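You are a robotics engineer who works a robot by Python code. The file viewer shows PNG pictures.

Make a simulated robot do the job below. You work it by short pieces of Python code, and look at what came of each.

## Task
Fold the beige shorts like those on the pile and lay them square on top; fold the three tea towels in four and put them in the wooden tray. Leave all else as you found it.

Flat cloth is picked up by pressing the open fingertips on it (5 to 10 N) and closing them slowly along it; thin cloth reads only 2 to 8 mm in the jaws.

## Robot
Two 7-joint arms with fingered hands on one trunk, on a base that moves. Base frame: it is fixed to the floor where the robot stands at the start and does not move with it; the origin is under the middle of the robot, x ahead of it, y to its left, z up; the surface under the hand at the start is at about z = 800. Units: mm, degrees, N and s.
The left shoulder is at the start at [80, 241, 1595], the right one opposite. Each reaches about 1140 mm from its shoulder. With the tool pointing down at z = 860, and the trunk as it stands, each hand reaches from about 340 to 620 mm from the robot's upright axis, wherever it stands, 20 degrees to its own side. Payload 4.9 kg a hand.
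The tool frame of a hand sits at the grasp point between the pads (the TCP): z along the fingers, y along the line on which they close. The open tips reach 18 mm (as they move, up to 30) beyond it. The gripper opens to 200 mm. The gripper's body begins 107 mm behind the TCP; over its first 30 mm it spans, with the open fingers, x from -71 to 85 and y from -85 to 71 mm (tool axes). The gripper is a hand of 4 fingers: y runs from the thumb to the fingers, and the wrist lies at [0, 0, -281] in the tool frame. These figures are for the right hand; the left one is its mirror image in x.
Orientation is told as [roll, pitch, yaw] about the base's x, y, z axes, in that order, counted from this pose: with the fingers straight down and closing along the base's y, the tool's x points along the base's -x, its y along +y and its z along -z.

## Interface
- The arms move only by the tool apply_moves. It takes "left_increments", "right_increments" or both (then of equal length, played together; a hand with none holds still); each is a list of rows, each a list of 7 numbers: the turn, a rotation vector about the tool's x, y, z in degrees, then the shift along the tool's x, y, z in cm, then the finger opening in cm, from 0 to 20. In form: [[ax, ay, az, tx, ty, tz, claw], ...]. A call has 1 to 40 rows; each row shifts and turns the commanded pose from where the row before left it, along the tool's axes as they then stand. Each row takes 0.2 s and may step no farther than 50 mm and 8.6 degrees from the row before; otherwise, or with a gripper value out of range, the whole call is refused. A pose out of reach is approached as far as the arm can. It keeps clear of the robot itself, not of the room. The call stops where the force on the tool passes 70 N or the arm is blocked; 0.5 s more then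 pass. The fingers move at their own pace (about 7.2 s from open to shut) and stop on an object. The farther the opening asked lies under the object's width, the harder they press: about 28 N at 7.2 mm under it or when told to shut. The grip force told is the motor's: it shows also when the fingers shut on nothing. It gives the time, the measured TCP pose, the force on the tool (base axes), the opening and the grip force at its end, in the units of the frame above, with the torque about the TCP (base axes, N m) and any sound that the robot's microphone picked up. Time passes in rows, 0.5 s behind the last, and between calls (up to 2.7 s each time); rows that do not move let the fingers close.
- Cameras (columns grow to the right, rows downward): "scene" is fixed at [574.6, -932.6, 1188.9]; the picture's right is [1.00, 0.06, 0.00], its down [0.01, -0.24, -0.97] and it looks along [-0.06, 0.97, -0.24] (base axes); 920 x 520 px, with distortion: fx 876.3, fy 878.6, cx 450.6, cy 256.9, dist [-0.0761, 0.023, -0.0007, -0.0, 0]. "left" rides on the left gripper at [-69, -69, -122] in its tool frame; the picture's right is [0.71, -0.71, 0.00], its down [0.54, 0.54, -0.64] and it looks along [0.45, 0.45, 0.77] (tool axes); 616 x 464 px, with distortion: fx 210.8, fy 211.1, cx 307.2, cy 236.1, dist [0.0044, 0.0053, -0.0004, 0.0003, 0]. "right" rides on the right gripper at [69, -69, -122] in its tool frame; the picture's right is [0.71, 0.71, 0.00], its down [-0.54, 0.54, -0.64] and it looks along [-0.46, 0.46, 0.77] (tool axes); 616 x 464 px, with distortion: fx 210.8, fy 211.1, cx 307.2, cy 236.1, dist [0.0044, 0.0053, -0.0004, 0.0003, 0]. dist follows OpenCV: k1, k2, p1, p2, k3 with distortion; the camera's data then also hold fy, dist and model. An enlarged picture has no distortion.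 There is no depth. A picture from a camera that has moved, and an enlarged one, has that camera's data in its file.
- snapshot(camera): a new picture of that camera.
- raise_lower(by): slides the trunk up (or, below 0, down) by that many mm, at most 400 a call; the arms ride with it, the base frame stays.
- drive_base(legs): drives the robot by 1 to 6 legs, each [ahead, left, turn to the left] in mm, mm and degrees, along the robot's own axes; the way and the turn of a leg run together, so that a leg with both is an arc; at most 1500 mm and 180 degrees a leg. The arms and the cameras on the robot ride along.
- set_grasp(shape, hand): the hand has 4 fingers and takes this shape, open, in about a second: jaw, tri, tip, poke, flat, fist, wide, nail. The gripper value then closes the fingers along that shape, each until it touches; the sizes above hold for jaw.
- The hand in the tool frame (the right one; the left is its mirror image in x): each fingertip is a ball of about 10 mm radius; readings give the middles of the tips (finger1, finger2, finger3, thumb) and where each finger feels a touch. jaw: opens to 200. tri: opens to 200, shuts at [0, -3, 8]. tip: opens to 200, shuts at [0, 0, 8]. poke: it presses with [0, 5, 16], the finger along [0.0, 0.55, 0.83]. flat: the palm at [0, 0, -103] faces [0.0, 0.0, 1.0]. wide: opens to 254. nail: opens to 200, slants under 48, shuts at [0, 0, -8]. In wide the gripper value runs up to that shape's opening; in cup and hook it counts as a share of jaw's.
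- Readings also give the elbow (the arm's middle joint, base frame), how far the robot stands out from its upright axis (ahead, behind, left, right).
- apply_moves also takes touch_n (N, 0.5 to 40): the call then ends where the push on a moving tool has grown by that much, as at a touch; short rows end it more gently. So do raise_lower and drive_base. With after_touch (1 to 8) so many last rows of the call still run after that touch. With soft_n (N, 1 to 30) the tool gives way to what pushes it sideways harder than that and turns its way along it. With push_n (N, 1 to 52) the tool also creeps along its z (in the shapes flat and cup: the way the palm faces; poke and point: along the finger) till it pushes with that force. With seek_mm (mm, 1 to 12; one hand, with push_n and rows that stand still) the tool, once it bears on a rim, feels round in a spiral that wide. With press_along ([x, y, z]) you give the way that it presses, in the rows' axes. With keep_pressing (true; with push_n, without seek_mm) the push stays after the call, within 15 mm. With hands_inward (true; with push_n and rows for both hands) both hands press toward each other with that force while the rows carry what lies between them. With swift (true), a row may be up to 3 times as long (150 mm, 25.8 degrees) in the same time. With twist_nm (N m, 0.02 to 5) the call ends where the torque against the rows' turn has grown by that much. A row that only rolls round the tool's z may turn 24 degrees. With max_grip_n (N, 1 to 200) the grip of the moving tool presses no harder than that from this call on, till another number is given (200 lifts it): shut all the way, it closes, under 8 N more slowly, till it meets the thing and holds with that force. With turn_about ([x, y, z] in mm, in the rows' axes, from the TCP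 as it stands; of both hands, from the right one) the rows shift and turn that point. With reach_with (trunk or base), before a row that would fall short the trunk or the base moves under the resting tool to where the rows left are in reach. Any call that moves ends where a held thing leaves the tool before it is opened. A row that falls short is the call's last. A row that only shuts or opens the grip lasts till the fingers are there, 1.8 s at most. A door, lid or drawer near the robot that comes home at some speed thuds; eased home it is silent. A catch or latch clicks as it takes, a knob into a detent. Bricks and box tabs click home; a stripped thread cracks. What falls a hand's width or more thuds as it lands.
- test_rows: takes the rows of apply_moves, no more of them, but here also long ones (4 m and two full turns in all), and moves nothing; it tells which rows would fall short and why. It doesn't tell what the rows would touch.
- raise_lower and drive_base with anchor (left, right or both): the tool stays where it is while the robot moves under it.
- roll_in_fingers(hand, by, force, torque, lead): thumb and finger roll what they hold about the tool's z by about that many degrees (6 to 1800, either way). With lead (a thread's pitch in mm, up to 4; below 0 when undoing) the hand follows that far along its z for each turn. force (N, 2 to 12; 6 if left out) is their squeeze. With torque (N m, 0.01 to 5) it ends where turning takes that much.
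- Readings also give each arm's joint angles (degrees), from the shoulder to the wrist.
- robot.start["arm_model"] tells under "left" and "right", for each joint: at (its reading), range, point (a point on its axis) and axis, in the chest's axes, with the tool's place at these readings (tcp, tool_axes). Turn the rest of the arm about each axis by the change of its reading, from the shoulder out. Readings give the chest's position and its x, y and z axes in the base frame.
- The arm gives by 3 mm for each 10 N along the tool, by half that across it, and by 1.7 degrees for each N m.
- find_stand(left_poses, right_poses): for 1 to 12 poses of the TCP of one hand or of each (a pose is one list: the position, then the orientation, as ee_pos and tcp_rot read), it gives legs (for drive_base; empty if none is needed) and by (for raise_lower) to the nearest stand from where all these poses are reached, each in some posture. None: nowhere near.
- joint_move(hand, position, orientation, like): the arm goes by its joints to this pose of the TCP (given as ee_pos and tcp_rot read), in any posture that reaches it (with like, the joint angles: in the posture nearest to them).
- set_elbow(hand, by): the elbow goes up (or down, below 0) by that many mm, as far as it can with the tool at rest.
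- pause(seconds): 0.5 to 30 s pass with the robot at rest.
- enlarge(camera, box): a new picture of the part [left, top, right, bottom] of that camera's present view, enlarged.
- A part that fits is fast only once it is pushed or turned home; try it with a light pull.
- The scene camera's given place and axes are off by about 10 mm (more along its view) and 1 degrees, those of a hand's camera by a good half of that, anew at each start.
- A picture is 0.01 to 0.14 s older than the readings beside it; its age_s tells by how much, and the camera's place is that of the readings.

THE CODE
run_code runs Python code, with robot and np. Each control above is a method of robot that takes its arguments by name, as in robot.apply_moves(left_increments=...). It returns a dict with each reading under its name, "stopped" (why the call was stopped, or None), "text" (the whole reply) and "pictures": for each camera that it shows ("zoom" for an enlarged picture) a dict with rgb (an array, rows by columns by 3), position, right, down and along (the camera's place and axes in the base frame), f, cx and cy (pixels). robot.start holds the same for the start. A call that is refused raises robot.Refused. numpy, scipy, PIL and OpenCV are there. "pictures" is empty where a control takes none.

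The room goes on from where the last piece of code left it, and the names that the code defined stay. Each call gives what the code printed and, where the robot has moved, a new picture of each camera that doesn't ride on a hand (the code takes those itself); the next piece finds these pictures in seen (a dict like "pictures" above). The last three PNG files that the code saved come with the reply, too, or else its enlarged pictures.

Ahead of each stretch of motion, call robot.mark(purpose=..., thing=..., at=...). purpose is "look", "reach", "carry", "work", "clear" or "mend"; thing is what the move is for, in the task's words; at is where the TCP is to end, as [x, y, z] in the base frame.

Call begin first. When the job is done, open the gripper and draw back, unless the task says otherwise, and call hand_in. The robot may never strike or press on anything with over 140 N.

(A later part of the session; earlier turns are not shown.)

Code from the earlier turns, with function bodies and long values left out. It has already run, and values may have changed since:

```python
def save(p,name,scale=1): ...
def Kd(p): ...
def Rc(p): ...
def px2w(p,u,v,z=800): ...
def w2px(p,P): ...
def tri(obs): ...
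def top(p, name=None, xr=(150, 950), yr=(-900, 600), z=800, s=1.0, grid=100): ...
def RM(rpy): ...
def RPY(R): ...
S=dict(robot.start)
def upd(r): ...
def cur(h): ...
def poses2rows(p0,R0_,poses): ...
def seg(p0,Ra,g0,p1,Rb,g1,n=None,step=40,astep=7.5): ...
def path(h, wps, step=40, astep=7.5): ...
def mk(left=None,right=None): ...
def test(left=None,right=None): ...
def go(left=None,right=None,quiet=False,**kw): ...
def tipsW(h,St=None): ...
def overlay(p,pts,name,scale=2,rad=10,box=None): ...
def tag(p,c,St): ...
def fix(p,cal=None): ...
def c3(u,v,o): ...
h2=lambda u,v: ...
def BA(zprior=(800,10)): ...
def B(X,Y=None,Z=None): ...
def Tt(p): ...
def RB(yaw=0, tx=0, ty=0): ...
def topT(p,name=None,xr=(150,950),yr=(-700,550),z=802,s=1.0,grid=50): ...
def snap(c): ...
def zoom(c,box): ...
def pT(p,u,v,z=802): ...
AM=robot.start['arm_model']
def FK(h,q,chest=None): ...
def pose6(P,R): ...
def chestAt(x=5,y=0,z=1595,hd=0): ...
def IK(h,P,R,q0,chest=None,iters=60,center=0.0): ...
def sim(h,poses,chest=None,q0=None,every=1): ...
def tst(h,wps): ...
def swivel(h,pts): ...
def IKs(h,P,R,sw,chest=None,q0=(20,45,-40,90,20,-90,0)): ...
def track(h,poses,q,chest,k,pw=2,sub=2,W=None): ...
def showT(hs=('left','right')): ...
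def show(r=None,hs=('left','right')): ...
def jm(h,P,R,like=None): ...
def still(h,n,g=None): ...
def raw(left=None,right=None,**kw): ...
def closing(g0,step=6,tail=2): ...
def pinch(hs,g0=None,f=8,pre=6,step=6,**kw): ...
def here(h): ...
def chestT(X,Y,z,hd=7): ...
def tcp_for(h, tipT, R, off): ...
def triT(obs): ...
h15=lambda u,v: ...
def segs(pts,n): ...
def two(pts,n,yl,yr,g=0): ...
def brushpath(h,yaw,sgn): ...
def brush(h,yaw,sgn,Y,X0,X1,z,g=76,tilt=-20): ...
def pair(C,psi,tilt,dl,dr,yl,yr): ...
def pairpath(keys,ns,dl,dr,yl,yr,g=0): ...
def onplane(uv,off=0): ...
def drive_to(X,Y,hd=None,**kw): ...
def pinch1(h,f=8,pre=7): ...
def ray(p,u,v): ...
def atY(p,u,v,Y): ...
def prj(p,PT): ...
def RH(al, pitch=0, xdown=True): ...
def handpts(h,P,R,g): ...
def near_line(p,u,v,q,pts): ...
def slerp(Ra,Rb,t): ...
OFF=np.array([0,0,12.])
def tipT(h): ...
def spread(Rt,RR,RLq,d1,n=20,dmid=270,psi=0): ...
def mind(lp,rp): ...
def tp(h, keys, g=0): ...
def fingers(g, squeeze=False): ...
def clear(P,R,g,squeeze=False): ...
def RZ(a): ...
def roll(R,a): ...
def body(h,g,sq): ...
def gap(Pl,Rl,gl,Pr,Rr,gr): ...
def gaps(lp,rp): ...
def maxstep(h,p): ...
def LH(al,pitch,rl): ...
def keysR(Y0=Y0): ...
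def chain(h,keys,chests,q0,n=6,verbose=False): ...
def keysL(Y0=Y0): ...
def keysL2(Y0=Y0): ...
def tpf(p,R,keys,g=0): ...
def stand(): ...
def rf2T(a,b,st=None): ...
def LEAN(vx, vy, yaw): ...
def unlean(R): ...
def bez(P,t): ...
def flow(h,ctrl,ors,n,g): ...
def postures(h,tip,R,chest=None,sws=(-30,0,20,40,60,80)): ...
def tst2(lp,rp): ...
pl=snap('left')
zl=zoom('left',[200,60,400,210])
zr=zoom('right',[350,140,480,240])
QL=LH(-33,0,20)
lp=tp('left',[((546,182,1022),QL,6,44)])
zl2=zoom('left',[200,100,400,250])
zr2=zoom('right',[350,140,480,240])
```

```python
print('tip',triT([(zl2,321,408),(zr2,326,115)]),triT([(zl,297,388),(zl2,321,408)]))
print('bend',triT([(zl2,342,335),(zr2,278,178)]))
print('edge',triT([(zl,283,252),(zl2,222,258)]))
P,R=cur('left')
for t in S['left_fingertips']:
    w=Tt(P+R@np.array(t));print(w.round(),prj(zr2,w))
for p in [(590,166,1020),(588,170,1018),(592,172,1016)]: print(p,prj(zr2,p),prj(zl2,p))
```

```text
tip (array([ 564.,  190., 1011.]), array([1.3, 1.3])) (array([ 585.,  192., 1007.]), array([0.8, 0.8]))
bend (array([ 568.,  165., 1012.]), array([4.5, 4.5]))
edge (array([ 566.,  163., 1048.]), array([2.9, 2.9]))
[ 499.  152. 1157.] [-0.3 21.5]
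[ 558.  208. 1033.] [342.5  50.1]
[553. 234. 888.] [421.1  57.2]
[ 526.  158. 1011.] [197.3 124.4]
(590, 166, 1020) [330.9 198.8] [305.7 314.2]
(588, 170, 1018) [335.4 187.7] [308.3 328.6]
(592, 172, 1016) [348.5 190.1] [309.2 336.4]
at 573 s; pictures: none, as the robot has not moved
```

```python
lp=tp('left',[((574,171,1021),QL,2,44),((588,166,1018),QL,2,36)])
lp=lp+[(lp[-1][0],lp[-1][1],0)]*3
go(lp,None,quiet=True); showT(['left']); print(S['left_fingertips'])
zl3=zoom('left',[200,120,400,270]); save(zl3,'a.png')
zr3=zoom('right',[350,140,480,240]); save(zr3,'b.png')
```

```text
t 577.2 stopped: None baseT [  19.7 -130.3] 25.3 chest z 1718.9
  left [ 578.2  173.1 1018.2] [  90.2  -69.9 -123.1] F [-0.2, -3.5, -1.4] w 0.0 gf 28.2 elb [  43.  188. 1278.] q [ 48.   7. -53.  53. 116. -63. -58.]
[[-121.1, -0.1, 4.6], [0.7, 8.2, 11.8], [120.0, 0.4, 4.4], [0.6, -10.6, 12.2]]
at 577 s; pictures: scene, a.png, b.png
```

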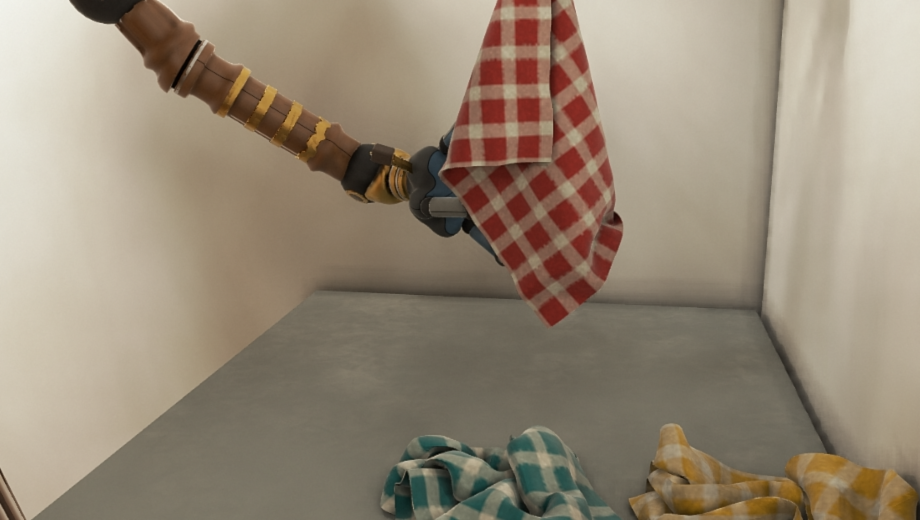

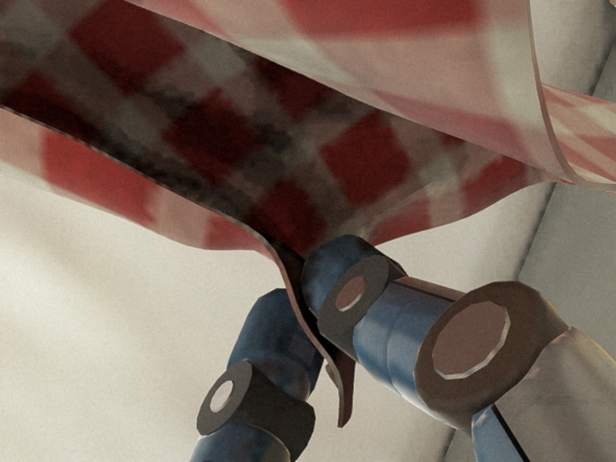

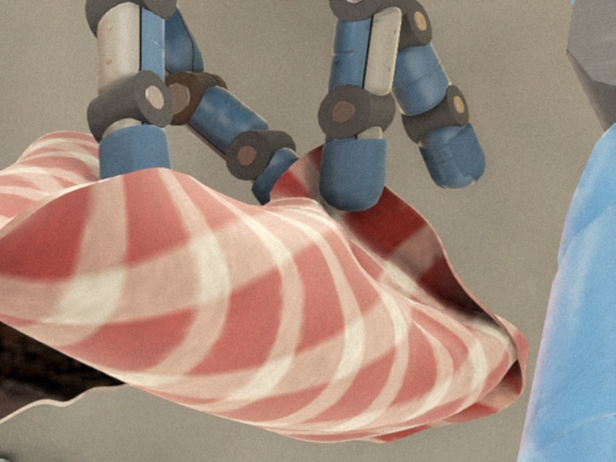

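```python
print(unlean(cur('left')[1]),unlean(cur('right')[1]))
n=26
rp=flow('right',[(660,105,1325),(720,95,1270),(728,85,1190)],[np.array([-20,15,-45]),np.array([0,15,0])],n,0)
lp=flow('left',[(530,165,1035),(430,130,1085),(403,85,1190)],[np.array([50,-10,-15]),np.array([5,10,0])],n,0)
print([round(np.linalg.norm((a[0]+a[1]@OFF)-(b[0]+b[1]@OFF))) for a,b in zip(lp,rp)])
print(gaps(lp,rp),maxstep('left',lp),maxstep('right',rp)); print(tst2(lp,rp))
sim('right',rp,every=8); sim('left',lp,every=5)
```

```text
(np.float64(75.6130936798692), np.float64(-48.93911028073368), np.float64(-53.01206840590344)) (np.float64(-45.68465451539227), np.float64(5.596165085141352), np.float64(-105.61470741186614))
[317, 314, 312, 309, 307, 305, 303, 301, 300, 299, 298, 298, 298, 298, 299, 299, 301, 302, 304, 306, 309, 311, 314, 318, 321, 325]
[169, 166, 164, 161, 159, 158, 156, 154, 152, 150, 148, 147, 146, 145, 145, 142, 130, 117, 103, 90, 77, 64, 53, 45, 42, 45] (13, np.float64(3.9)) (9, np.float64(5.4))
['every row is in reach']
right [ 610.  108. 1340.] err 0 0 q [  27.   64.  -77.   72.  105. -103.   84.] elbT [ 606. -284. 1535.]
right [ 664.  101. 1319.] err 0 0 q [ 32.  64. -77.  79.  93. -96.  47.] elbT [ 606. -317. 1534.]
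right [ 706.   92. 1274.] err 0 0 q [ 37.  63. -82.  84.  81. -87.  13.] elbT [ 599. -349. 1522.]
right [ 727.   83. 1211.] err 0 0 q [ 41.  62. -90.  89.  67. -75. -13.] elbT [ 587. -377. 1506.]
right [ 728.   82. 1202.] err 0 0 q [ 41.  61. -92.  90.  65. -74. -16.] elbT [ 585. -379. 1504.]
left [ 571.  173. 1021.] err 0 0 q [ 53.   3. -53.  59. 106. -62. -50.] elbT [  31.  163. 1273.]
left [ 533.  166. 1039.] err 0 0 q [ 58. -16. -39.  87.  64. -66. -18.] elbT [   6.   29. 1280.]
left [ 492.  152. 1066.] err 0 0 q [ 56. -27. -37. 107.  37. -69.   6.] elbT [ -12.  -52. 1306.]
left [ 453.  133. 1102.] err 0 0 q [ 56. -36. -43. 121.   9. -74.  26.] elbT [ -16. -114. 1338.]
left [ 421.  109. 1147.] err 0 0 q [ 59. -42. -57. 128. -21. -83.  41.] elbT [  -2. -159. 1370.]
left [ 402.   83. 1202.] err 0 0 q [ 66. -46. -75. 126. -51. -95.  52.] elbT [  36. -187. 1399.]
at 579 s; pictures: scene
```

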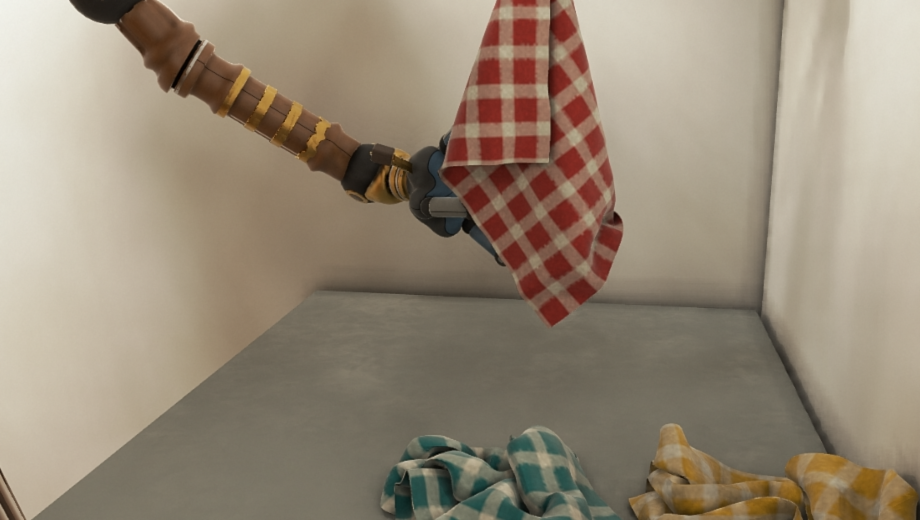

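```python
ql=sim('left',lp,every=99);qr=sim('right',rp,every=99)
Y0=10
cs=lambda z: chestT(-195,-185,z,25)
kl=[([190,25,1190],RB(0,5,10)),([190,Y0,1075],RB(0,5,10)),([190,Y0+175,935],RB(0,0,8)),([190,Y0+20,836],RB(0,0,35))]
kr=[([520,25,1190],RB(0,0,15)),([520,Y0,1075],RB(0,0,15)),([520,Y0+175,935],RB(0,0,8)),([520,Y0+20,836],RB(0,0,35))]
print(chain('left',kl,[cs(1719),cs(1604),cs(1604),cs(1604)],ql,verbose=True))
print(chain('right',kr,[cs(1719),cs(1604),cs(1604),cs(1604)],qr,verbose=True))
for k in kl[1:]:
    print(k[0]);postures('left',k[0],k[1],cs(1604),sws=(0,30,60))
```

```text
left [ 571.  173. 1021.] err 0 0 q [ 53.   3. -53.  59. 106. -62. -50.] elbT [  31.  163. 1273.]
left [ 402.   83. 1202.] err 0 0 q [ 66. -46. -75. 126. -51. -95.  52.] elbT [  36. -187. 1399.]
right [ 610.  108. 1340.] err 0 0 q [  27.   64.  -77.   72.  105. -103.   84.] elbT [ 606. -284. 1535.]
right [ 728.   82. 1202.] err 0 0 q [ 41.  61. -92.  90.  65. -74. -16.] elbT [ 585. -379. 1504.]
    left [ 67. -46. -75. 125. -51. -95.  52.] [-179. -245. 1399.]
    left [ 65. -46. -76. 124. -51. -95.  55.] [-187. -246. 1284.]
    left [ 84. -32. -71. 108. -36. -90.  45.] [-119. -132. 1217.]
    left [ 65. -36. -71.  82. -73. -69.  92.] [-190. -186. 1235.]
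(0, 11)
    right [ 40.  62. -91.  87.  66. -74. -18.] [ 365. -434. 1508.]
    right [ 42.  61. -92.  89.  66. -74. -18.] [ 361. -448. 1391.]
    right [  2.  60. -84.  37.  71. -63. -28.] [ 315. -180. 1384.]
    right [ 40.  40. -88.  57.  76. -43. -58.] [ 265. -405. 1264.]
(0, 35)
[190, 10, 1075]
 sw 0 -21 [  57.  -18.  -86.  124.  -31. -115.   78.] [-206.  -72. 1177.]
 sw 0 -21 [  57.  -18.  -86.  124.  149.  115. -102.] [-206.  -71. 1177.]
[190, 185, 935]
 sw 0 0 [ -14.   -3.   -0.  108.   -8. -104.   77.] [-212.   69. 1155.]
 sw 0 -11 [  58.   -9.  -66.  108.  164.  102. -112.] [-197.   11. 1160.]
 sw 30 30 [-107.  -23.   72.  108.   14. -102.  103.] [-213.  234. 1188.]
 sw 30 -11 [  58.   -9.  -65.  108.  164.  102. -111.] [-197.   12. 1160.]
 sw 60 32 [-107.  -25.   72.  109.   16. -102.  105.] [-214.  244. 1192.]
 sw 60 -10 [  57.   -8.  -65.  108.  164.  102. -111.] [-198.   13. 1159.]
[190, 30, 836]
 sw 0 0 [ -54.    2.    3.   82.  -32. -100.  115.] [-176.   40. 1159.]
 sw 0 -2 [  98.   -3. -147.   82.  147.   99.  -66.] [-179.   32. 1159.]
 sw 0 -2 [  98.   -3. -147.   82.  -33.  -99.  114.] [-179.   32. 1159.]
 sw 30 30 [  21.   19.  -95.   82.   -5. -106.  135.] [ -99.  141. 1181.]
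 sw 30 -2 [  98.   -3. -147.   82.  147.   99.  -66.] [-180.   32. 1159.]
 sw 30 -2 [  98.   -3. -147.   82.  -33.  -99.  114.] [-180.   32. 1159.]
 sw 60 60 [  12.   38. -111.   82.   23. -103.  155.] [   3.  193. 1242.]
 sw 60 -2 [  98.   -2. -147.   82.  147.   99.  -66.] [-180.   33. 1159.]
 sw 60 -2 [  98.   -2. -147.   82.  -33.  -99.  114.] [-180.   33. 1159.]
at 579 s; pictures: none, as the robot has not moved
```

```python
def marg(h,tip,R,ch,sw,q0):
    q,e,pts,s=IKs(h,B(tip)-R@OFF,R,sw,ch,q0=q0);rg=np.array(AM[h]['range'])
    m=np.minimum(q-rg[:,0],rg[:,1]-q)[3:]
    return q,e,s,m.min(),np.linalg.norm(pts[5]-pts[1])
for X,Y,hd,z in [(-195,-185,25,1640),(-170,-250,40,1640),(-140,-300,50,1640),(-170,-300,50,1620),(-120,-330,60,1640),(-220,-250,40,1600)]:
    ch=chestT(X,Y,z,hd);print('stand',X,Y,hd,z)
    for k in kl[1:]:
        q,e,s,m,d=marg('left',k[0],k[1],ch,5,(0,0,0,100,0,-100,80));print('  L',k[0],q.round(),round(e),round(s),round(m),round(d))
    q,e,s,m,d=marg('left',[185,82,812],LH(0,15,-45),ch,5,(0,0,0,70,70,-70,0));print('  Lp',q.round(),round(e),round(s),round(m),round(d))
    for k in kr[1:]:
        q,e,s,m,d=marg('right',k[0],k[1],ch,45,(40,40,-80,80,60,-70,-20));print('  R',k[0],q.round(),round(e),round(s),round(m),round(d))
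```

```text
stand -195 -185 25 1640
  L [190, 10, 1075] [  37.   -7.  -73.  121.  -19. -115.   92.] 1 -8 0 494
  L [190, 185, 935] [-61.  -5.  43. 104.  -4. -99.  82.] 0 5 16 596
  L [190, 30, 836] [-13.   5. -42.  75. -27. -97. 120.] 0 5 18 732
  Lp [-16. -22.  -1.  67. 164. -31. -34.] 0 -1 0 764
  R [520, 10, 1075] [ 39.  43. -72.  86.  48. -86. -30.] 0 45 29 687
  R [520, 185, 935] [ -8.  53. -51.  24.  46. -64. -39.] 0 45 22 858
  R [520, 30, 836] [ 32.  33. -69.  48.  70. -47. -68.] 0 45 46 820
stand -170 -250 40 1640
  L [190, 10, 1075] [  12.    3.  -56.  118.   -9. -115.   91.] 0 3 0 515
  L [190, 185, 935] [ 22.   5. -46.  96.  -4. -97.  73.] 0 5 18 639
  L [190, 30, 836] [-24.   5. -35.  74. -30. -91. 111.] 0 5 24 737
  Lp [-19. -16.   5.  63. 135. -36. -11.] 0 5 29 778
  R [520, 10, 1075] [ 57.  40. -78.  95.  46. -88. -22.] 0 45 27 642
  R [520, 185, 935] [ 13.  46. -58.  45.  42. -70. -26.] 0 45 43 827
  R [520, 30, 836] [ 58.  29. -82.  62.  62. -45. -56.] 0 45 60 781
stand -140 -300 50 1640
  L [190, 10, 1075] [  10.    5.  -57.  116.   -6. -114.   84.] 0 5 1 525
  L [190, 185, 935] [ -2.   9. -25.  90.  -3. -95.  66.] 0 5 20 667
  L [190, 30, 836] [-22.   5. -38.  75. -31. -86. 104.] 0 5 29 735
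  Lp [-20. -10.   9.  58. 118. -43.  -1.] 0 5 46 792
  R [520, 10, 1075] [ 69.  39. -83. 101.  44. -88. -16.] 0 45 27 611
  R [520, 185, 935] [ 25.  43. -62.  53.  41. -72. -19.] 0 45 43 806
  R [520, 30, 836] [ 75.  28. -92.  69.  56. -44. -48.] 0 45 67 755
stand -170 -300 50 1620
  L [190, 10, 1075] [ -40.    7.   -5.  114.  -10. -115.   80.] 1 1 0 540
  L [190, 185, 935] [-10.  13. -19.  88.  -3. -97.  68.] 0 5 18 676
  L [190, 30, 836] [-36.   8. -24.  73. -31. -88. 103.] 0 5 27 739
  Lp [-26. -10.  10.  62. 118. -39.   2.] 0 5 46 781
  R [520, 10, 1075] [ 66.  41. -79.  99.  46. -90. -19.] 0 45 25 624
  R [520, 185, 935] [ 24.  45. -60.  51.  42. -73. -22.] 0 45 42 812
  R [520, 30, 836] [ 72.  29. -88.  68.  58. -46. -49.] 0 45 66 758
stand -120 -330 60 1640
  L [190, 10, 1075] [ -13.    7.  -37.  113.   -5. -112.   78.] 0 5 3 545
  L [190, 185, 935] [-16.  14. -16.  83.  -3. -93.  62.] 0 5 22 699
  L [190, 30, 836] [-34.   6. -29.  73. -32. -82.  99.] 0 5 33 743
  Lp [-43.  -4.  28.  52. 112. -48.   2.] 0 5 50 810
  R [520, 10, 1075] [ 83.  38. -89. 106.  43. -89. -13.] 0 45 26 582
  R [520, 185, 935] [ 39.  40. -67.  62.  39. -75. -15.] 0 45 40 781
  R [520, 30, 836] [  93.   27. -101.   75.   53.  -43.  -44.] 0 45 72 733
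stand -220 -250 40 1600
  L [190, 10, 1075] [ -89.   15.   54.  114.  -24. -115.   75.] 1 -13 0 539
  L [190, 185, 935] [  -4.   11.  -22.   93.   -4. -101.   75.] 0 5 14 652
  L [190, 30, 836] [-38.  10. -19.  73. -30. -93. 108.] 0 5 22 741
  Lp [-27. -15.   6.  70. 134. -27.  -6.] 0 5 30 752
  R [520, 10, 1075] [ 53.  44. -71.  91.  49. -90. -26.] 0 45 25 664
  R [520, 185, 935] [ 12.  51. -54.  39.  44. -72. -31.] 0 45 37 838
  R [520, 30, 836] [ 54.  33. -76.  60.  64. -50. -57.] 0 45 58 785
at 579 s; pictures: none, as the robot has not moved
```

```python
robot.mark(purpose="carry",thing="red tea towel",at=list(B(300,160,1332)))
drive_to(-150,-260,45)
print(tipT('left'),tipT('right'),S['left_fingertips'],S['stands out'])
pl=snap('left'); save(pl,'b.png'); pr=snap('right'); save(pr,'c.png')
```

```text
t 581.1 stopped: None baseT [-148.3 -262.3] 45.3 chest z 1719.0
  left [ 270.1  214.  1019.3] [  90.4  -69.8 -103.1] F [1.4, -3.1, -2.3] w 0.0 gf 27.9 elb [-236.   46. 1278.] q [ 48.   7. -53.  53. 116. -63. -58.]
  right [ 315.2  162.  1341.4] [-45.6  -6.2 -83. ] F [0.6, -0.8, 1.3] w 0.0 gf 28.0 elb [ 453. -206. 1533.] q [  27.   64.  -77.   73.  107. -104.   90.]
[ 281.8  211.4 1019.3] [ 306.8  160.1 1333.1] [[-115.5, 0.0, 6.5], [0.7, 8.2, 11.8], [114.4, -0.4, 5.5], [0.6, -10.6, 12.2]] [860.0, 300.0, 350.0, 480.0]
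at 581 s; pictures: scene, b.png, c.png
```

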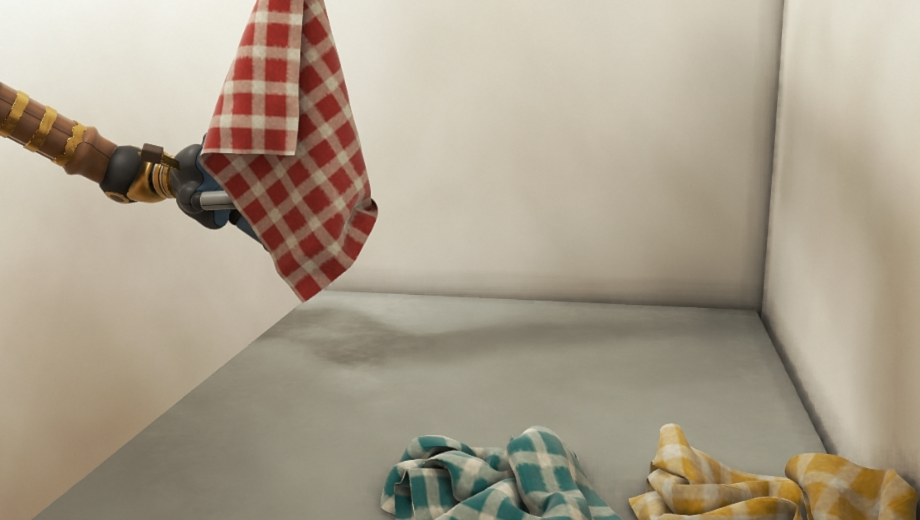

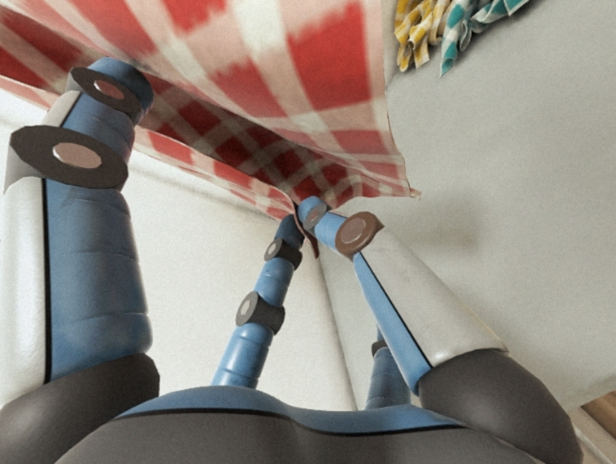

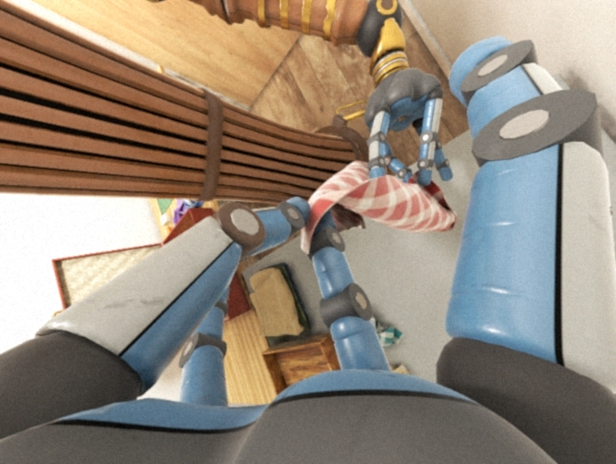

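```python
n=28
rp=flow('right',[(400,150,1345),(500,90,1260),(516,35,1115)],[np.array([-15,10,-25]),np.array([0,15,0])],n,0)
lp=flow('left',[(250,200,1060),(200,110,1110),(190,35,1115)],[np.array([45,0,-10]),np.array([8,12,0])],n,0)
dd=[round(np.linalg.norm((a[0]+a[1]@OFF)-(b[0]+b[1]@OFF))) for a,b in zip(lp,rp)];print(dd)
gg=gaps(lp,rp);print(gg,maxstep('left',lp),maxstep('right',rp)); t_=tst2(lp,rp);print(t_)
sim('right',rp,every=9); sim('left',lp,every=9)
if t_==['every row is in reach'] and max(dd)<=327 and min(gg)>30:
    robot.mark(purpose="work",thing="red tea towel",at=list(B(516,35,1115)))
    go(lp,rp,quiet=True); showT(); print(S['left_fingertips'],S['right_fingertips'])
```

```text
[317, 314, 312, 310, 307, 305, 303, 301, 299, 298, 296, 296, 295, 295, 296, 297, 298, 299, 301, 303, 306, 308, 311, 314, 317, 320, 323, 326]
[170, 167, 165, 162, 160, 158, 157, 154, 152, 149, 148, 146, 145, 145, 137, 127, 116, 106, 95, 84, 74, 65, 57, 50, 46, 44, 45, 48] (9, np.float64(3.5)) (17, np.float64(5.3))
['every row is in reach']
right [ 325.  161. 1343.] err 0 0 q [  28.   65.  -77.   73.  105. -103.   85.] elbT [ 455. -210. 1537.]
right [ 410.  132. 1321.] err 0 0 q [ 39.  65. -79.  86.  89. -96.  48.] elbT [ 479. -288. 1535.]
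right [ 480.   86. 1247.] err 0 0 q [ 52.  61. -88.  95.  73. -85.  16.] elbT [ 474. -374. 1507.]
right [ 516.   32. 1127.] err 0 0 q [  63.   57. -102.   96.   57.  -69.   -6.] elbT [ 442. -443. 1466.]
left [ 267.  212. 1024.] err 0 0 q [ 53.   3. -53.  59. 106. -61. -50.] elbT [-240.   21. 1274.]
left [ 233.  175. 1070.] err 0 0 q [ 55. -20. -41. 101.  45. -68.  -3.] elbT [-216. -148. 1287.]
left [ 204.  108. 1108.] err 0 0 q [ 53. -31. -52. 119.   0. -77.  27.] elbT [-204. -233. 1321.]
left [ 188.   33. 1127.] err 0 0 q [ 56. -37. -72. 116. -39. -87.  48.] elbT [-174. -281. 1355.]
t 592.1 stopped: None baseT [-148.2 -262.1] 45.3 chest z 1719.2
  left [ 189.2   33.8 1126.2] [12.2 -7.8 -1.2] F [0.0, -0.1, -0.9] w 0.0 gf 28.0 elb [-247.  -64. 1272.] q [   9.   -5.  -50.  117.  -16. -104.   80.]
  right [ 517.7   32.6 1125.5] [14.8  0.  -0.1] F [-1.4, -1.6, -0.1] w 0.0 gf 28.0 elb [ 442. -444. 1465.] q [  63.   56. -102.   97.   56.  -69.   -5.]
[[-115.5, 0.0, 6.5], [0.1, 7.1, 11.7], [114.4, -0.4, 5.5], [0.6, -10.6, 12.2]] [[116.1, 0.1, 6.2], [12.1, 5.0, 11.2], [-115.4, -0.4, 5.7], [0.3, -1.6, 7.3]]
at 592 s; pictures: scene
```

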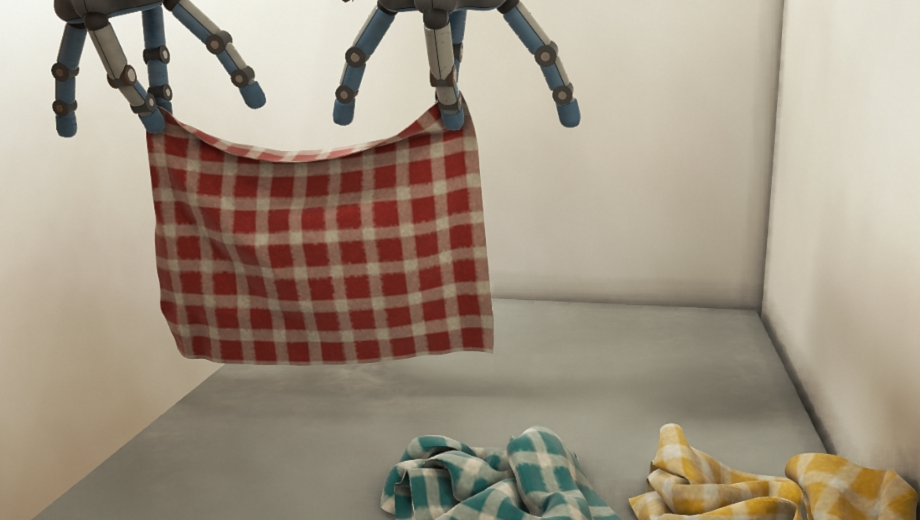

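```python
zs=zoom('scene',[110,70,530,380]); save(zs,'a.png')
pl=snap('left'); save(pl,'b.png'); pr=snap('right'); save(pr,'c.png')
```

```text
at 594 s; pictures: a.png, b.png, c.png
```

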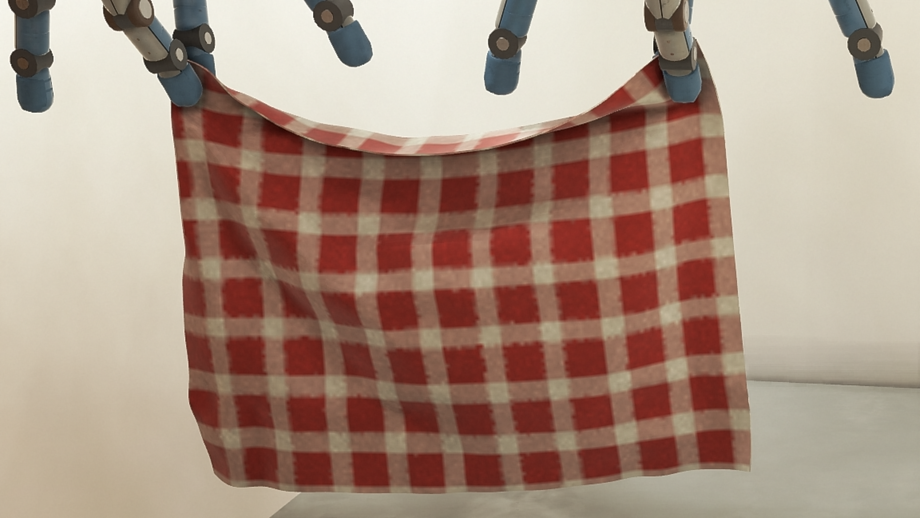

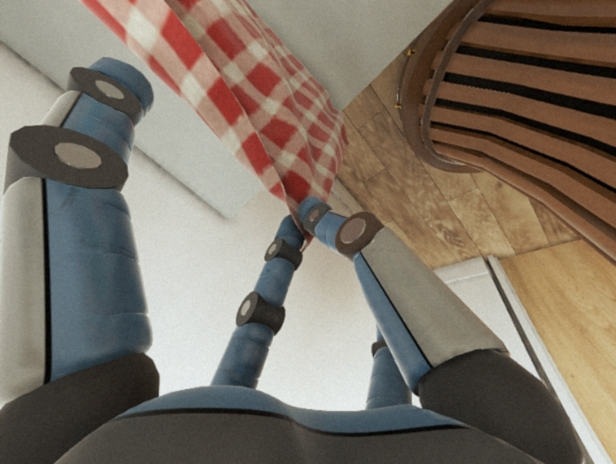

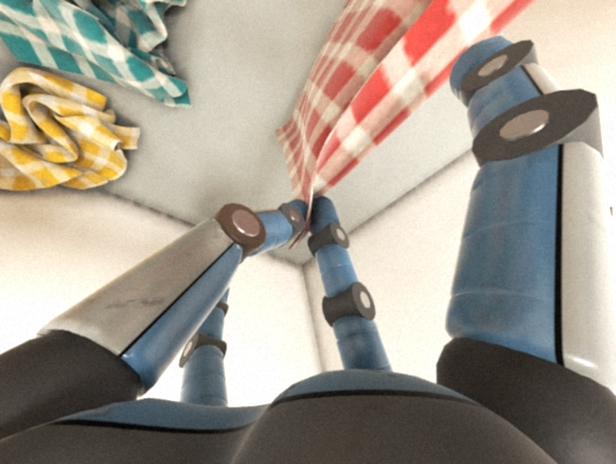

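```python
for nm,uv in [('BR',(751,470)),('BL',(222,483)),('Bmid',(480,491)),('Lmid',(186,300)),('Rmid',(738,280)),('Ltop',(171,110)),('Rtop',(720,100)),('sag',(430,155)),('sagtop',(430,138))]:
    print(nm,atY(zs,*uv,35).round())
print(triT([(zs,751,470),(pr,277,131)]))
print(tipT('left'),tipT('right'))
zr=zoom('right',[250,160,370,260]); save(zr,'b.png'); zl=zoom('left',[250,90,380,260]); save(zl,'c.png')
```

```text
BR [560.  35. 871.]
BL [189.  35. 839.]
Bmid [376.  35. 845.]
Lmid [174.  35. 969.]
Rmid [551.  35. 995.]
Ltop [ 176.   35. 1097.]
Rtop [ 540.   35. 1107.]
sag [ 353.   35. 1070.]
sagtop [ 353.   35. 1081.]
(array([555.,  75., 857.]), array([1., 1.]))
[ 190.8   36.3 1114.6] [ 517.7   35.7 1113.9]
at 594 s; pictures: b.png, c.png
```

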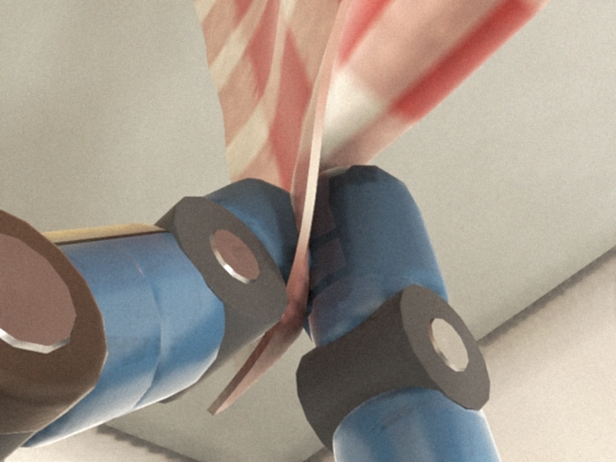

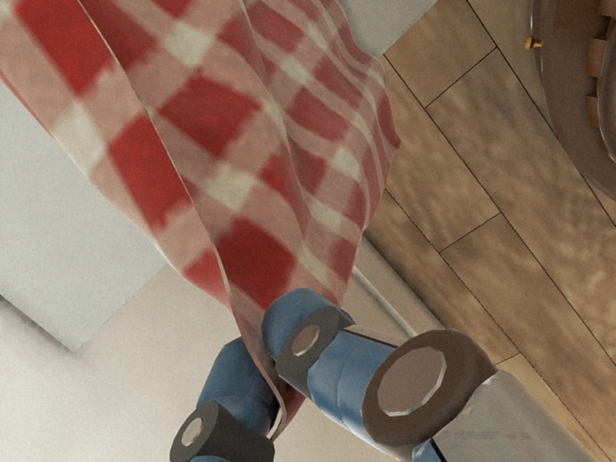

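```python
def both(keys,xl,xr):
    l=tp('left',[((xl,k[0],k[1]),k[2],k[4]) for k in keys]);r=tp('right',[((xr,k[0],k[1]),k[3],k[4]) for k in keys]);return l,r
lp,rp=both([(44,1082,RB(0,5,12),RB(0,0,15),3),(80,1048,RB(0,3,13),RB(0,0,16),3),(215,938,RB(0,0,15),RB(0,0,20),10)],187,524)
t_=tst2(lp,rp);print(t_,min(gaps(lp,rp)))
if t_==['every row is in reach']:
    robot.mark(purpose="work",thing="red tea towel",at=list(B(524,215,938)))
    go(lp,rp,quiet=True); showT(); print(S['left_fingertips'],S['right_fingertips'])
    zs=zoom('scene',[130,190,550,440]); save(zs,'a.png')
    pl=snap('left'); save(pl,'b.png'); pr=snap('right'); save(pr,'c.png')
```

```text
['every row is in reach'] 51
t 597.5 stopped: None baseT [-148.2 -262.1] 45.3 chest z 1718.9
  left [185.3 211.5 949.6] [14.8 -0.   0.5] F [0.4, -1.8, 0.8] w 0.0 gf 27.8 elb [-208.    8. 1275.] q [ 14.   4. -42.  85. -12. -84.  73.]
  right [522.5 212.3 950.4] [20.1 -0.1 -0.1] F [-3.2, -0.7, 1.1] w 0.0 gf 27.1 elb [ 380. -221. 1422.] q [ 26.  48. -88.  46.  64. -44. -22.]
[[-115.5, 0.0, 6.5], [0.1, 7.1, 11.7], [114.4, -0.4, 5.5], [0.6, -10.6, 12.2]] [[116.1, 0.1, 6.2], [12.0, 5.3, 10.0], [-115.4, -0.4, 5.7], [0.3, -1.6, 7.3]]
at 598 s; pictures: scene, a.png, b.png, c.png
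```

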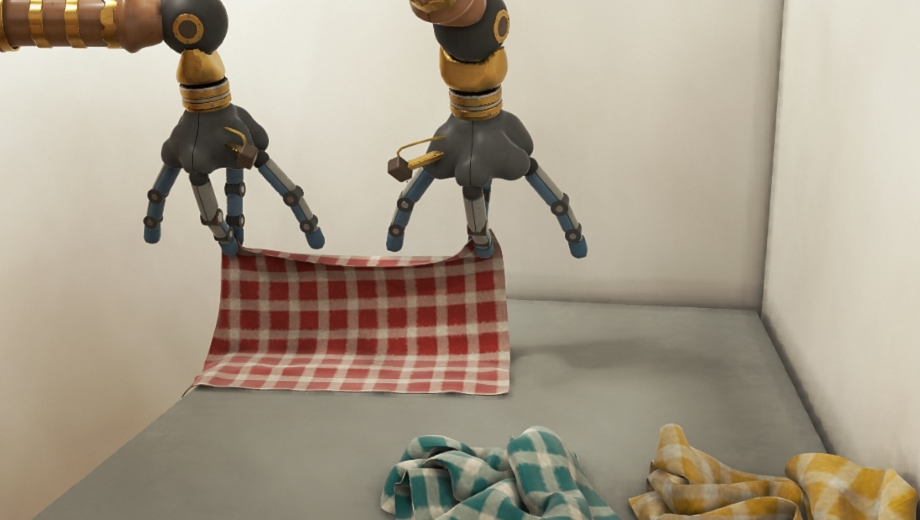

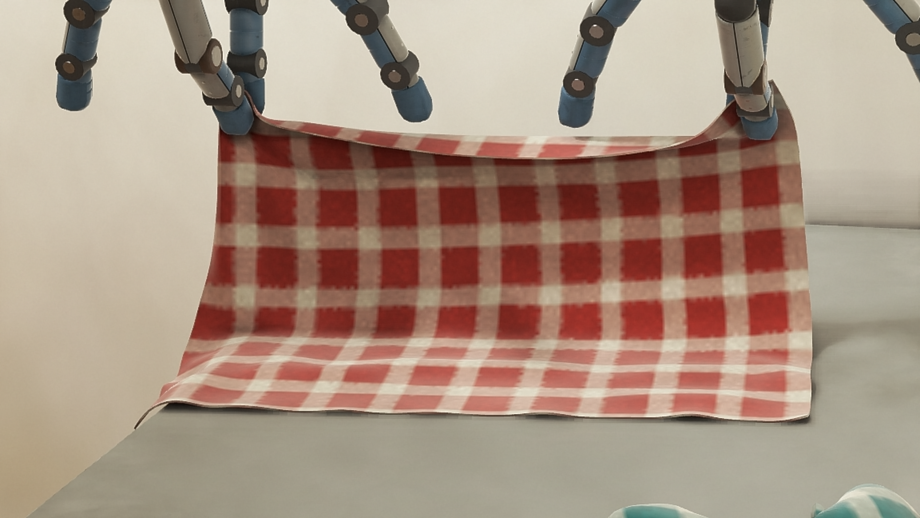

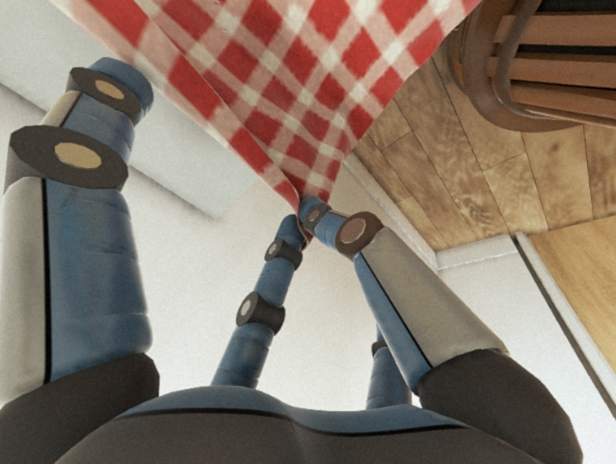

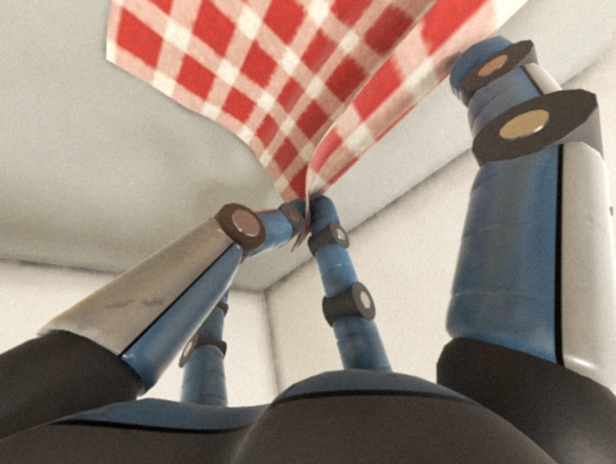

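```python
print(pT(zs,808,418).round(),pT(pr,107,60).round(),triT([(zs,808,418),(pr,107,60)]))
for uv in [(165,403),(250,408),(400,412),(600,416),(720,419)]: print(pT(zs,*uv,804).round())
print(pT(zs,812,372).round(),pT(pr,200,115).round(), atY(zs,136,427,50).round())
print(tipT('left'),tipT('right'))
print('corner B',triT([(zs,775,80),(pr,293,250)]))
zr=zoom('right',[250,160,370,260]); save(zr,'b.png'); zl=zoom('left',[250,160,370,260]); save(zl,'c.png')
zs2=zoom('scene',[200,215,300,275]); save(zs2,'a.png')
```

```text
[568.  91. 802.] [571.  89. 802.] (array([569.,  89., 803.]), array([0.9, 0.9]))
[205.  47. 804.]
[256.  48. 804.]
[342.  57. 804.]
[454.  70. 804.]
[521.  77. 804.]
[562. 162. 802.] [565. 156. 802.] [185.  50. 787.]
[185.3 214.5 938. ] [522.6 216.4 939.1]
corner B (array([532., 208., 969.]), array([0.3, 0.3]))
at 598 s; pictures: b.png, c.png, a.png
```

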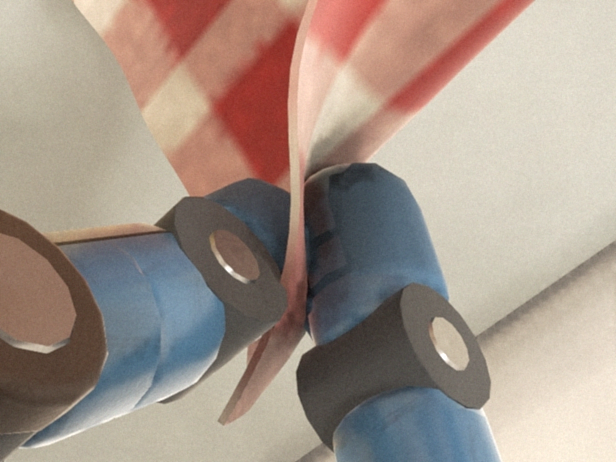

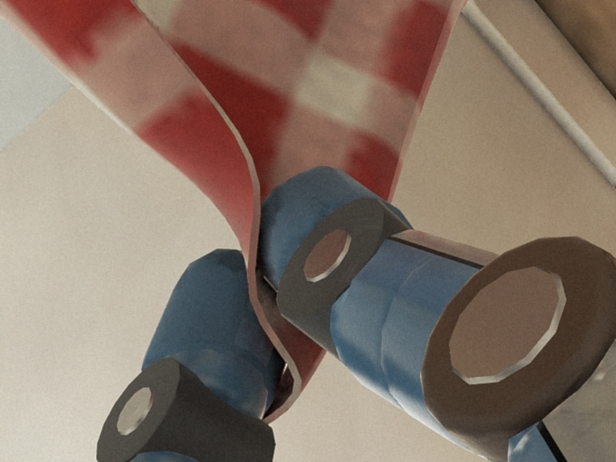

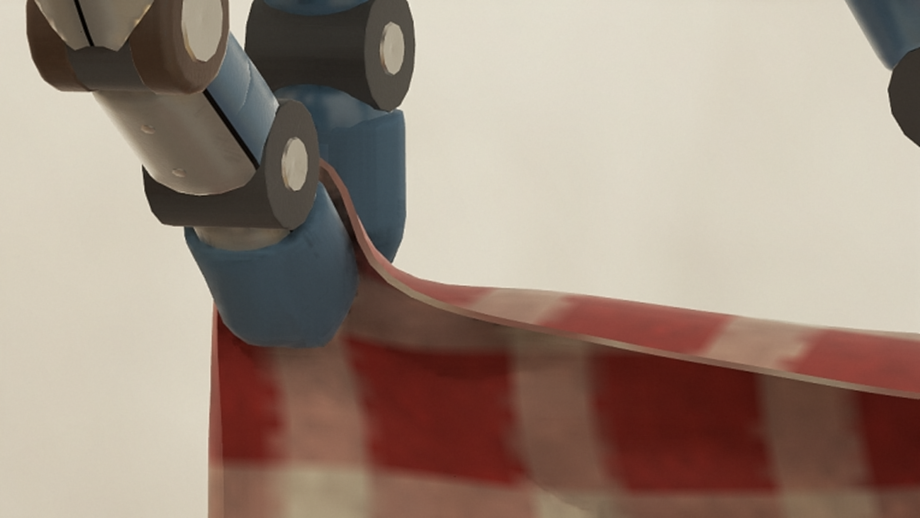

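```python
lp=tp('left',[((175,256,938),RB(0,0,15),5)]);rp=tp('right',[((512,230,938),RB(0,0,22),5)])
t_=tst2(lp,rp);print(t_)
if t_==['every row is in reach']:
    go(lp,rp,quiet=True); showT(); print(S['left_fingertips'],S['right_fingertips'])
    zs=zoom('scene',[130,190,550,440]); save(zs,'a.png')
    pl=snap('left'); save(pl,'b.png'); pr=snap('right'); save(pr,'c.png')
```

```text
['every row is in reach']
t 599.7 stopped: None baseT [-148.2 -262.1] 45.3 chest z 1718.9
  left [175.3 253.  949.4] [14.8  0.1  0. ] F [-0.2, -0.9, 0.4] w 0.0 gf 28.2 elb [-208.   18. 1277.] q [ 16.   5. -40.  84. -10. -83.  68.]
  right [513.1 224.5 949.5] [22.   0.3  0.2] F [-2.1, -0.4, 0.5] w 0.0 gf 28.6 elb [ 374. -218. 1418.] q [ 25.  47. -87.  46.  65. -43. -23.]
[[-115.5, 0.0, 6.5], [0.1, 7.1, 11.7], [114.4, -0.4, 5.5], [0.6, -10.6, 12.2]] [[116.1, 0.1, 6.2], [12.9, 5.3, 9.7], [-115.4, -0.4, 5.7], [0.3, -1.6, 7.3]]
at 600 s; pictures: scene, a.png, b.png, c.png
```

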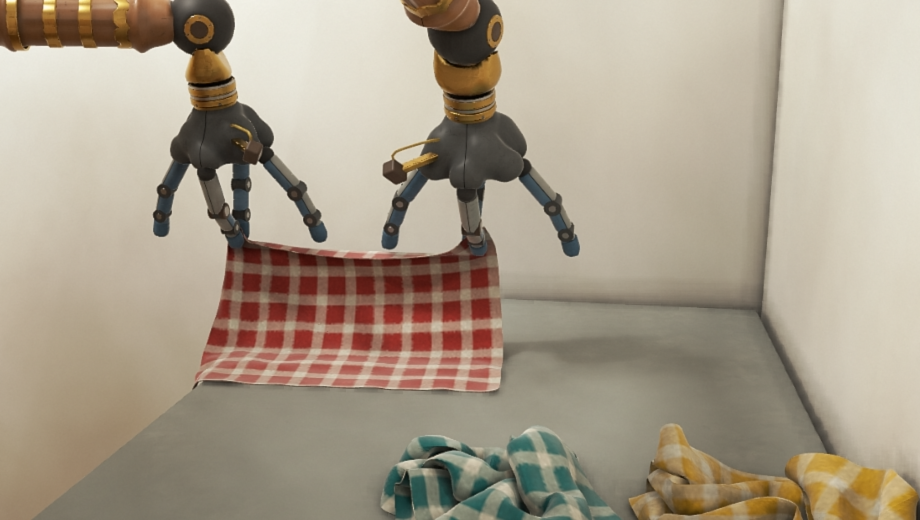

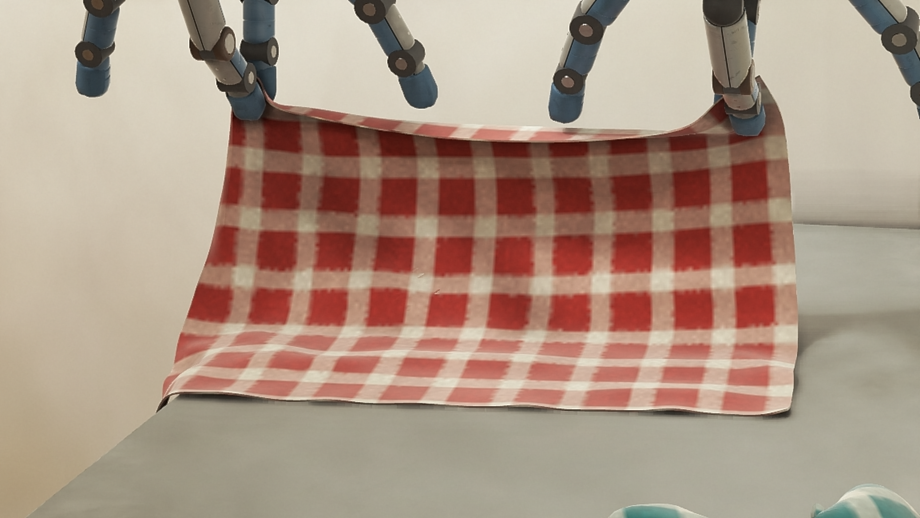

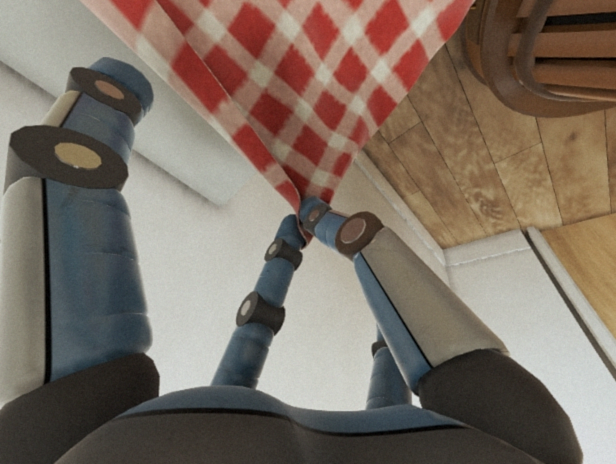

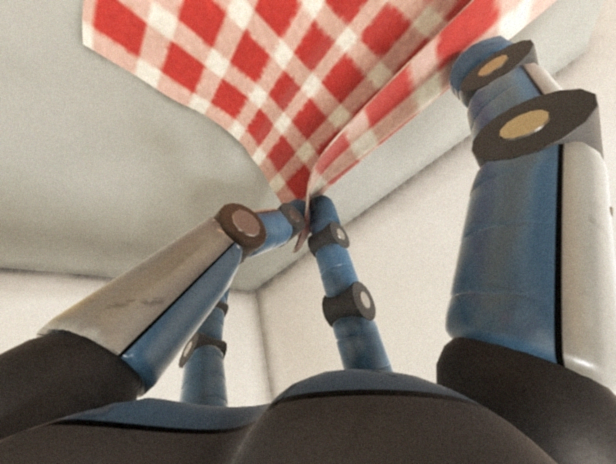

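```python
print(pT(zs,790,412).round(),pT(pr,83,46).round(),triT([(zs,790,412),(pr,83,46)]))
for uv in [(178,394),(250,396),(400,402),(600,408),(720,412)]: print(pT(zs,*uv,804).round())
print(pT(zs,796,365).round(),pT(pr,170,100).round(), atY(zs,157,411,80).round())
print(tipT('left'),tipT('right'))
```

```text
[557.  98. 802.] [559.  96. 802.] (array([558.,  96., 803.]), array([0.8, 0.8]))
[206.  61. 804.]
[249.  65. 804.]
[337.  71. 804.]
[452.  81. 804.]
[519.  87. 804.]
[551. 172. 802.] [557. 149. 802.] [182.  80. 784.]
[175.2 256.1 937.8] [513.  229.  938.4]
at 600 s; pictures: none, as the robot has not moved
```

```python
u=np.array([0.996,0.091]);v=np.array([-0.091,0.996]);F=np.array([558,96.])
fr=F-24*u+27*v;fl=F-362*u+22*v
def ks(f,first):
    out=[]
    for d,z,ty,n in [(105,930,22,4),(50,905,28,4),(-12,862,35,5),(-9,848,35,2),(0,835,35,2)]:
        p=f+d*v;out.append(((p[0],p[1],z),RB(5,-0.09*ty,ty),n))
    return out
lp=tp('left',ks(fl,0));rp=tp('right',ks(fr,0))
dd=[round(np.linalg.norm((a[0]+a[1]@OFF)-(b[0]+b[1]@OFF))) for a,b in zip(lp,rp)];print(dd)
t_=tst2(lp,rp);print(t_,min(gaps(lp,rp)))
if t_==['every row is in reach'] and max(dd)<=341:
    robot.mark(purpose="work",thing="red tea towel",at=list(B(fr[0],fr[1],835)))
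    go(lp,rp,quiet=True); showT(); print(S['left_fingertips'],S['right_fingertips'])
    zs=zoom('scene',[130,250,550,440]); save(zs,'a.png')
    pl=snap('left'); save(pl,'b.png'); pr=snap('right'); save(pr,'c.png')
```

```text
[338, 337, 337, 338, 338, 338, 338, 338, 338, 338, 338, 338, 338, 338, 338, 338, 338]
['every row is in reach'] 54
t 604.3 stopped: None baseT [-148.2 -262.1] 45.3 chest z 1718.8
  left [197.1  78.  844. ] [35.4 -0.1  5. ] F [1.4, -1.0, 0.0] w 0.0 gf 27.8 elb [-134.    9. 1292.] q [-13.  14. -56.  55. -20. -81. 123.]
  right [532.5 114.3 844.3] [35.2  0.1  4.9] F [-3.6, -2.8, 0.0] w 0.0 gf 27.6 elb [ 328. -259. 1363.] q [ 29.  36. -71.  27.  94. -33. -82.]
[[-115.5, 0.0, 6.5], [0.1, 7.1, 11.7], [114.4, -0.4, 5.5], [0.6, -10.6, 12.2]] [[116.1, 0.1, 6.2], [19.4, -15.2, -1.7], [-115.4, -0.4, 5.7], [-0.4, 13.7, -2.1]]
at 604 s; pictures: scene, a.png, b.png, c.png
```

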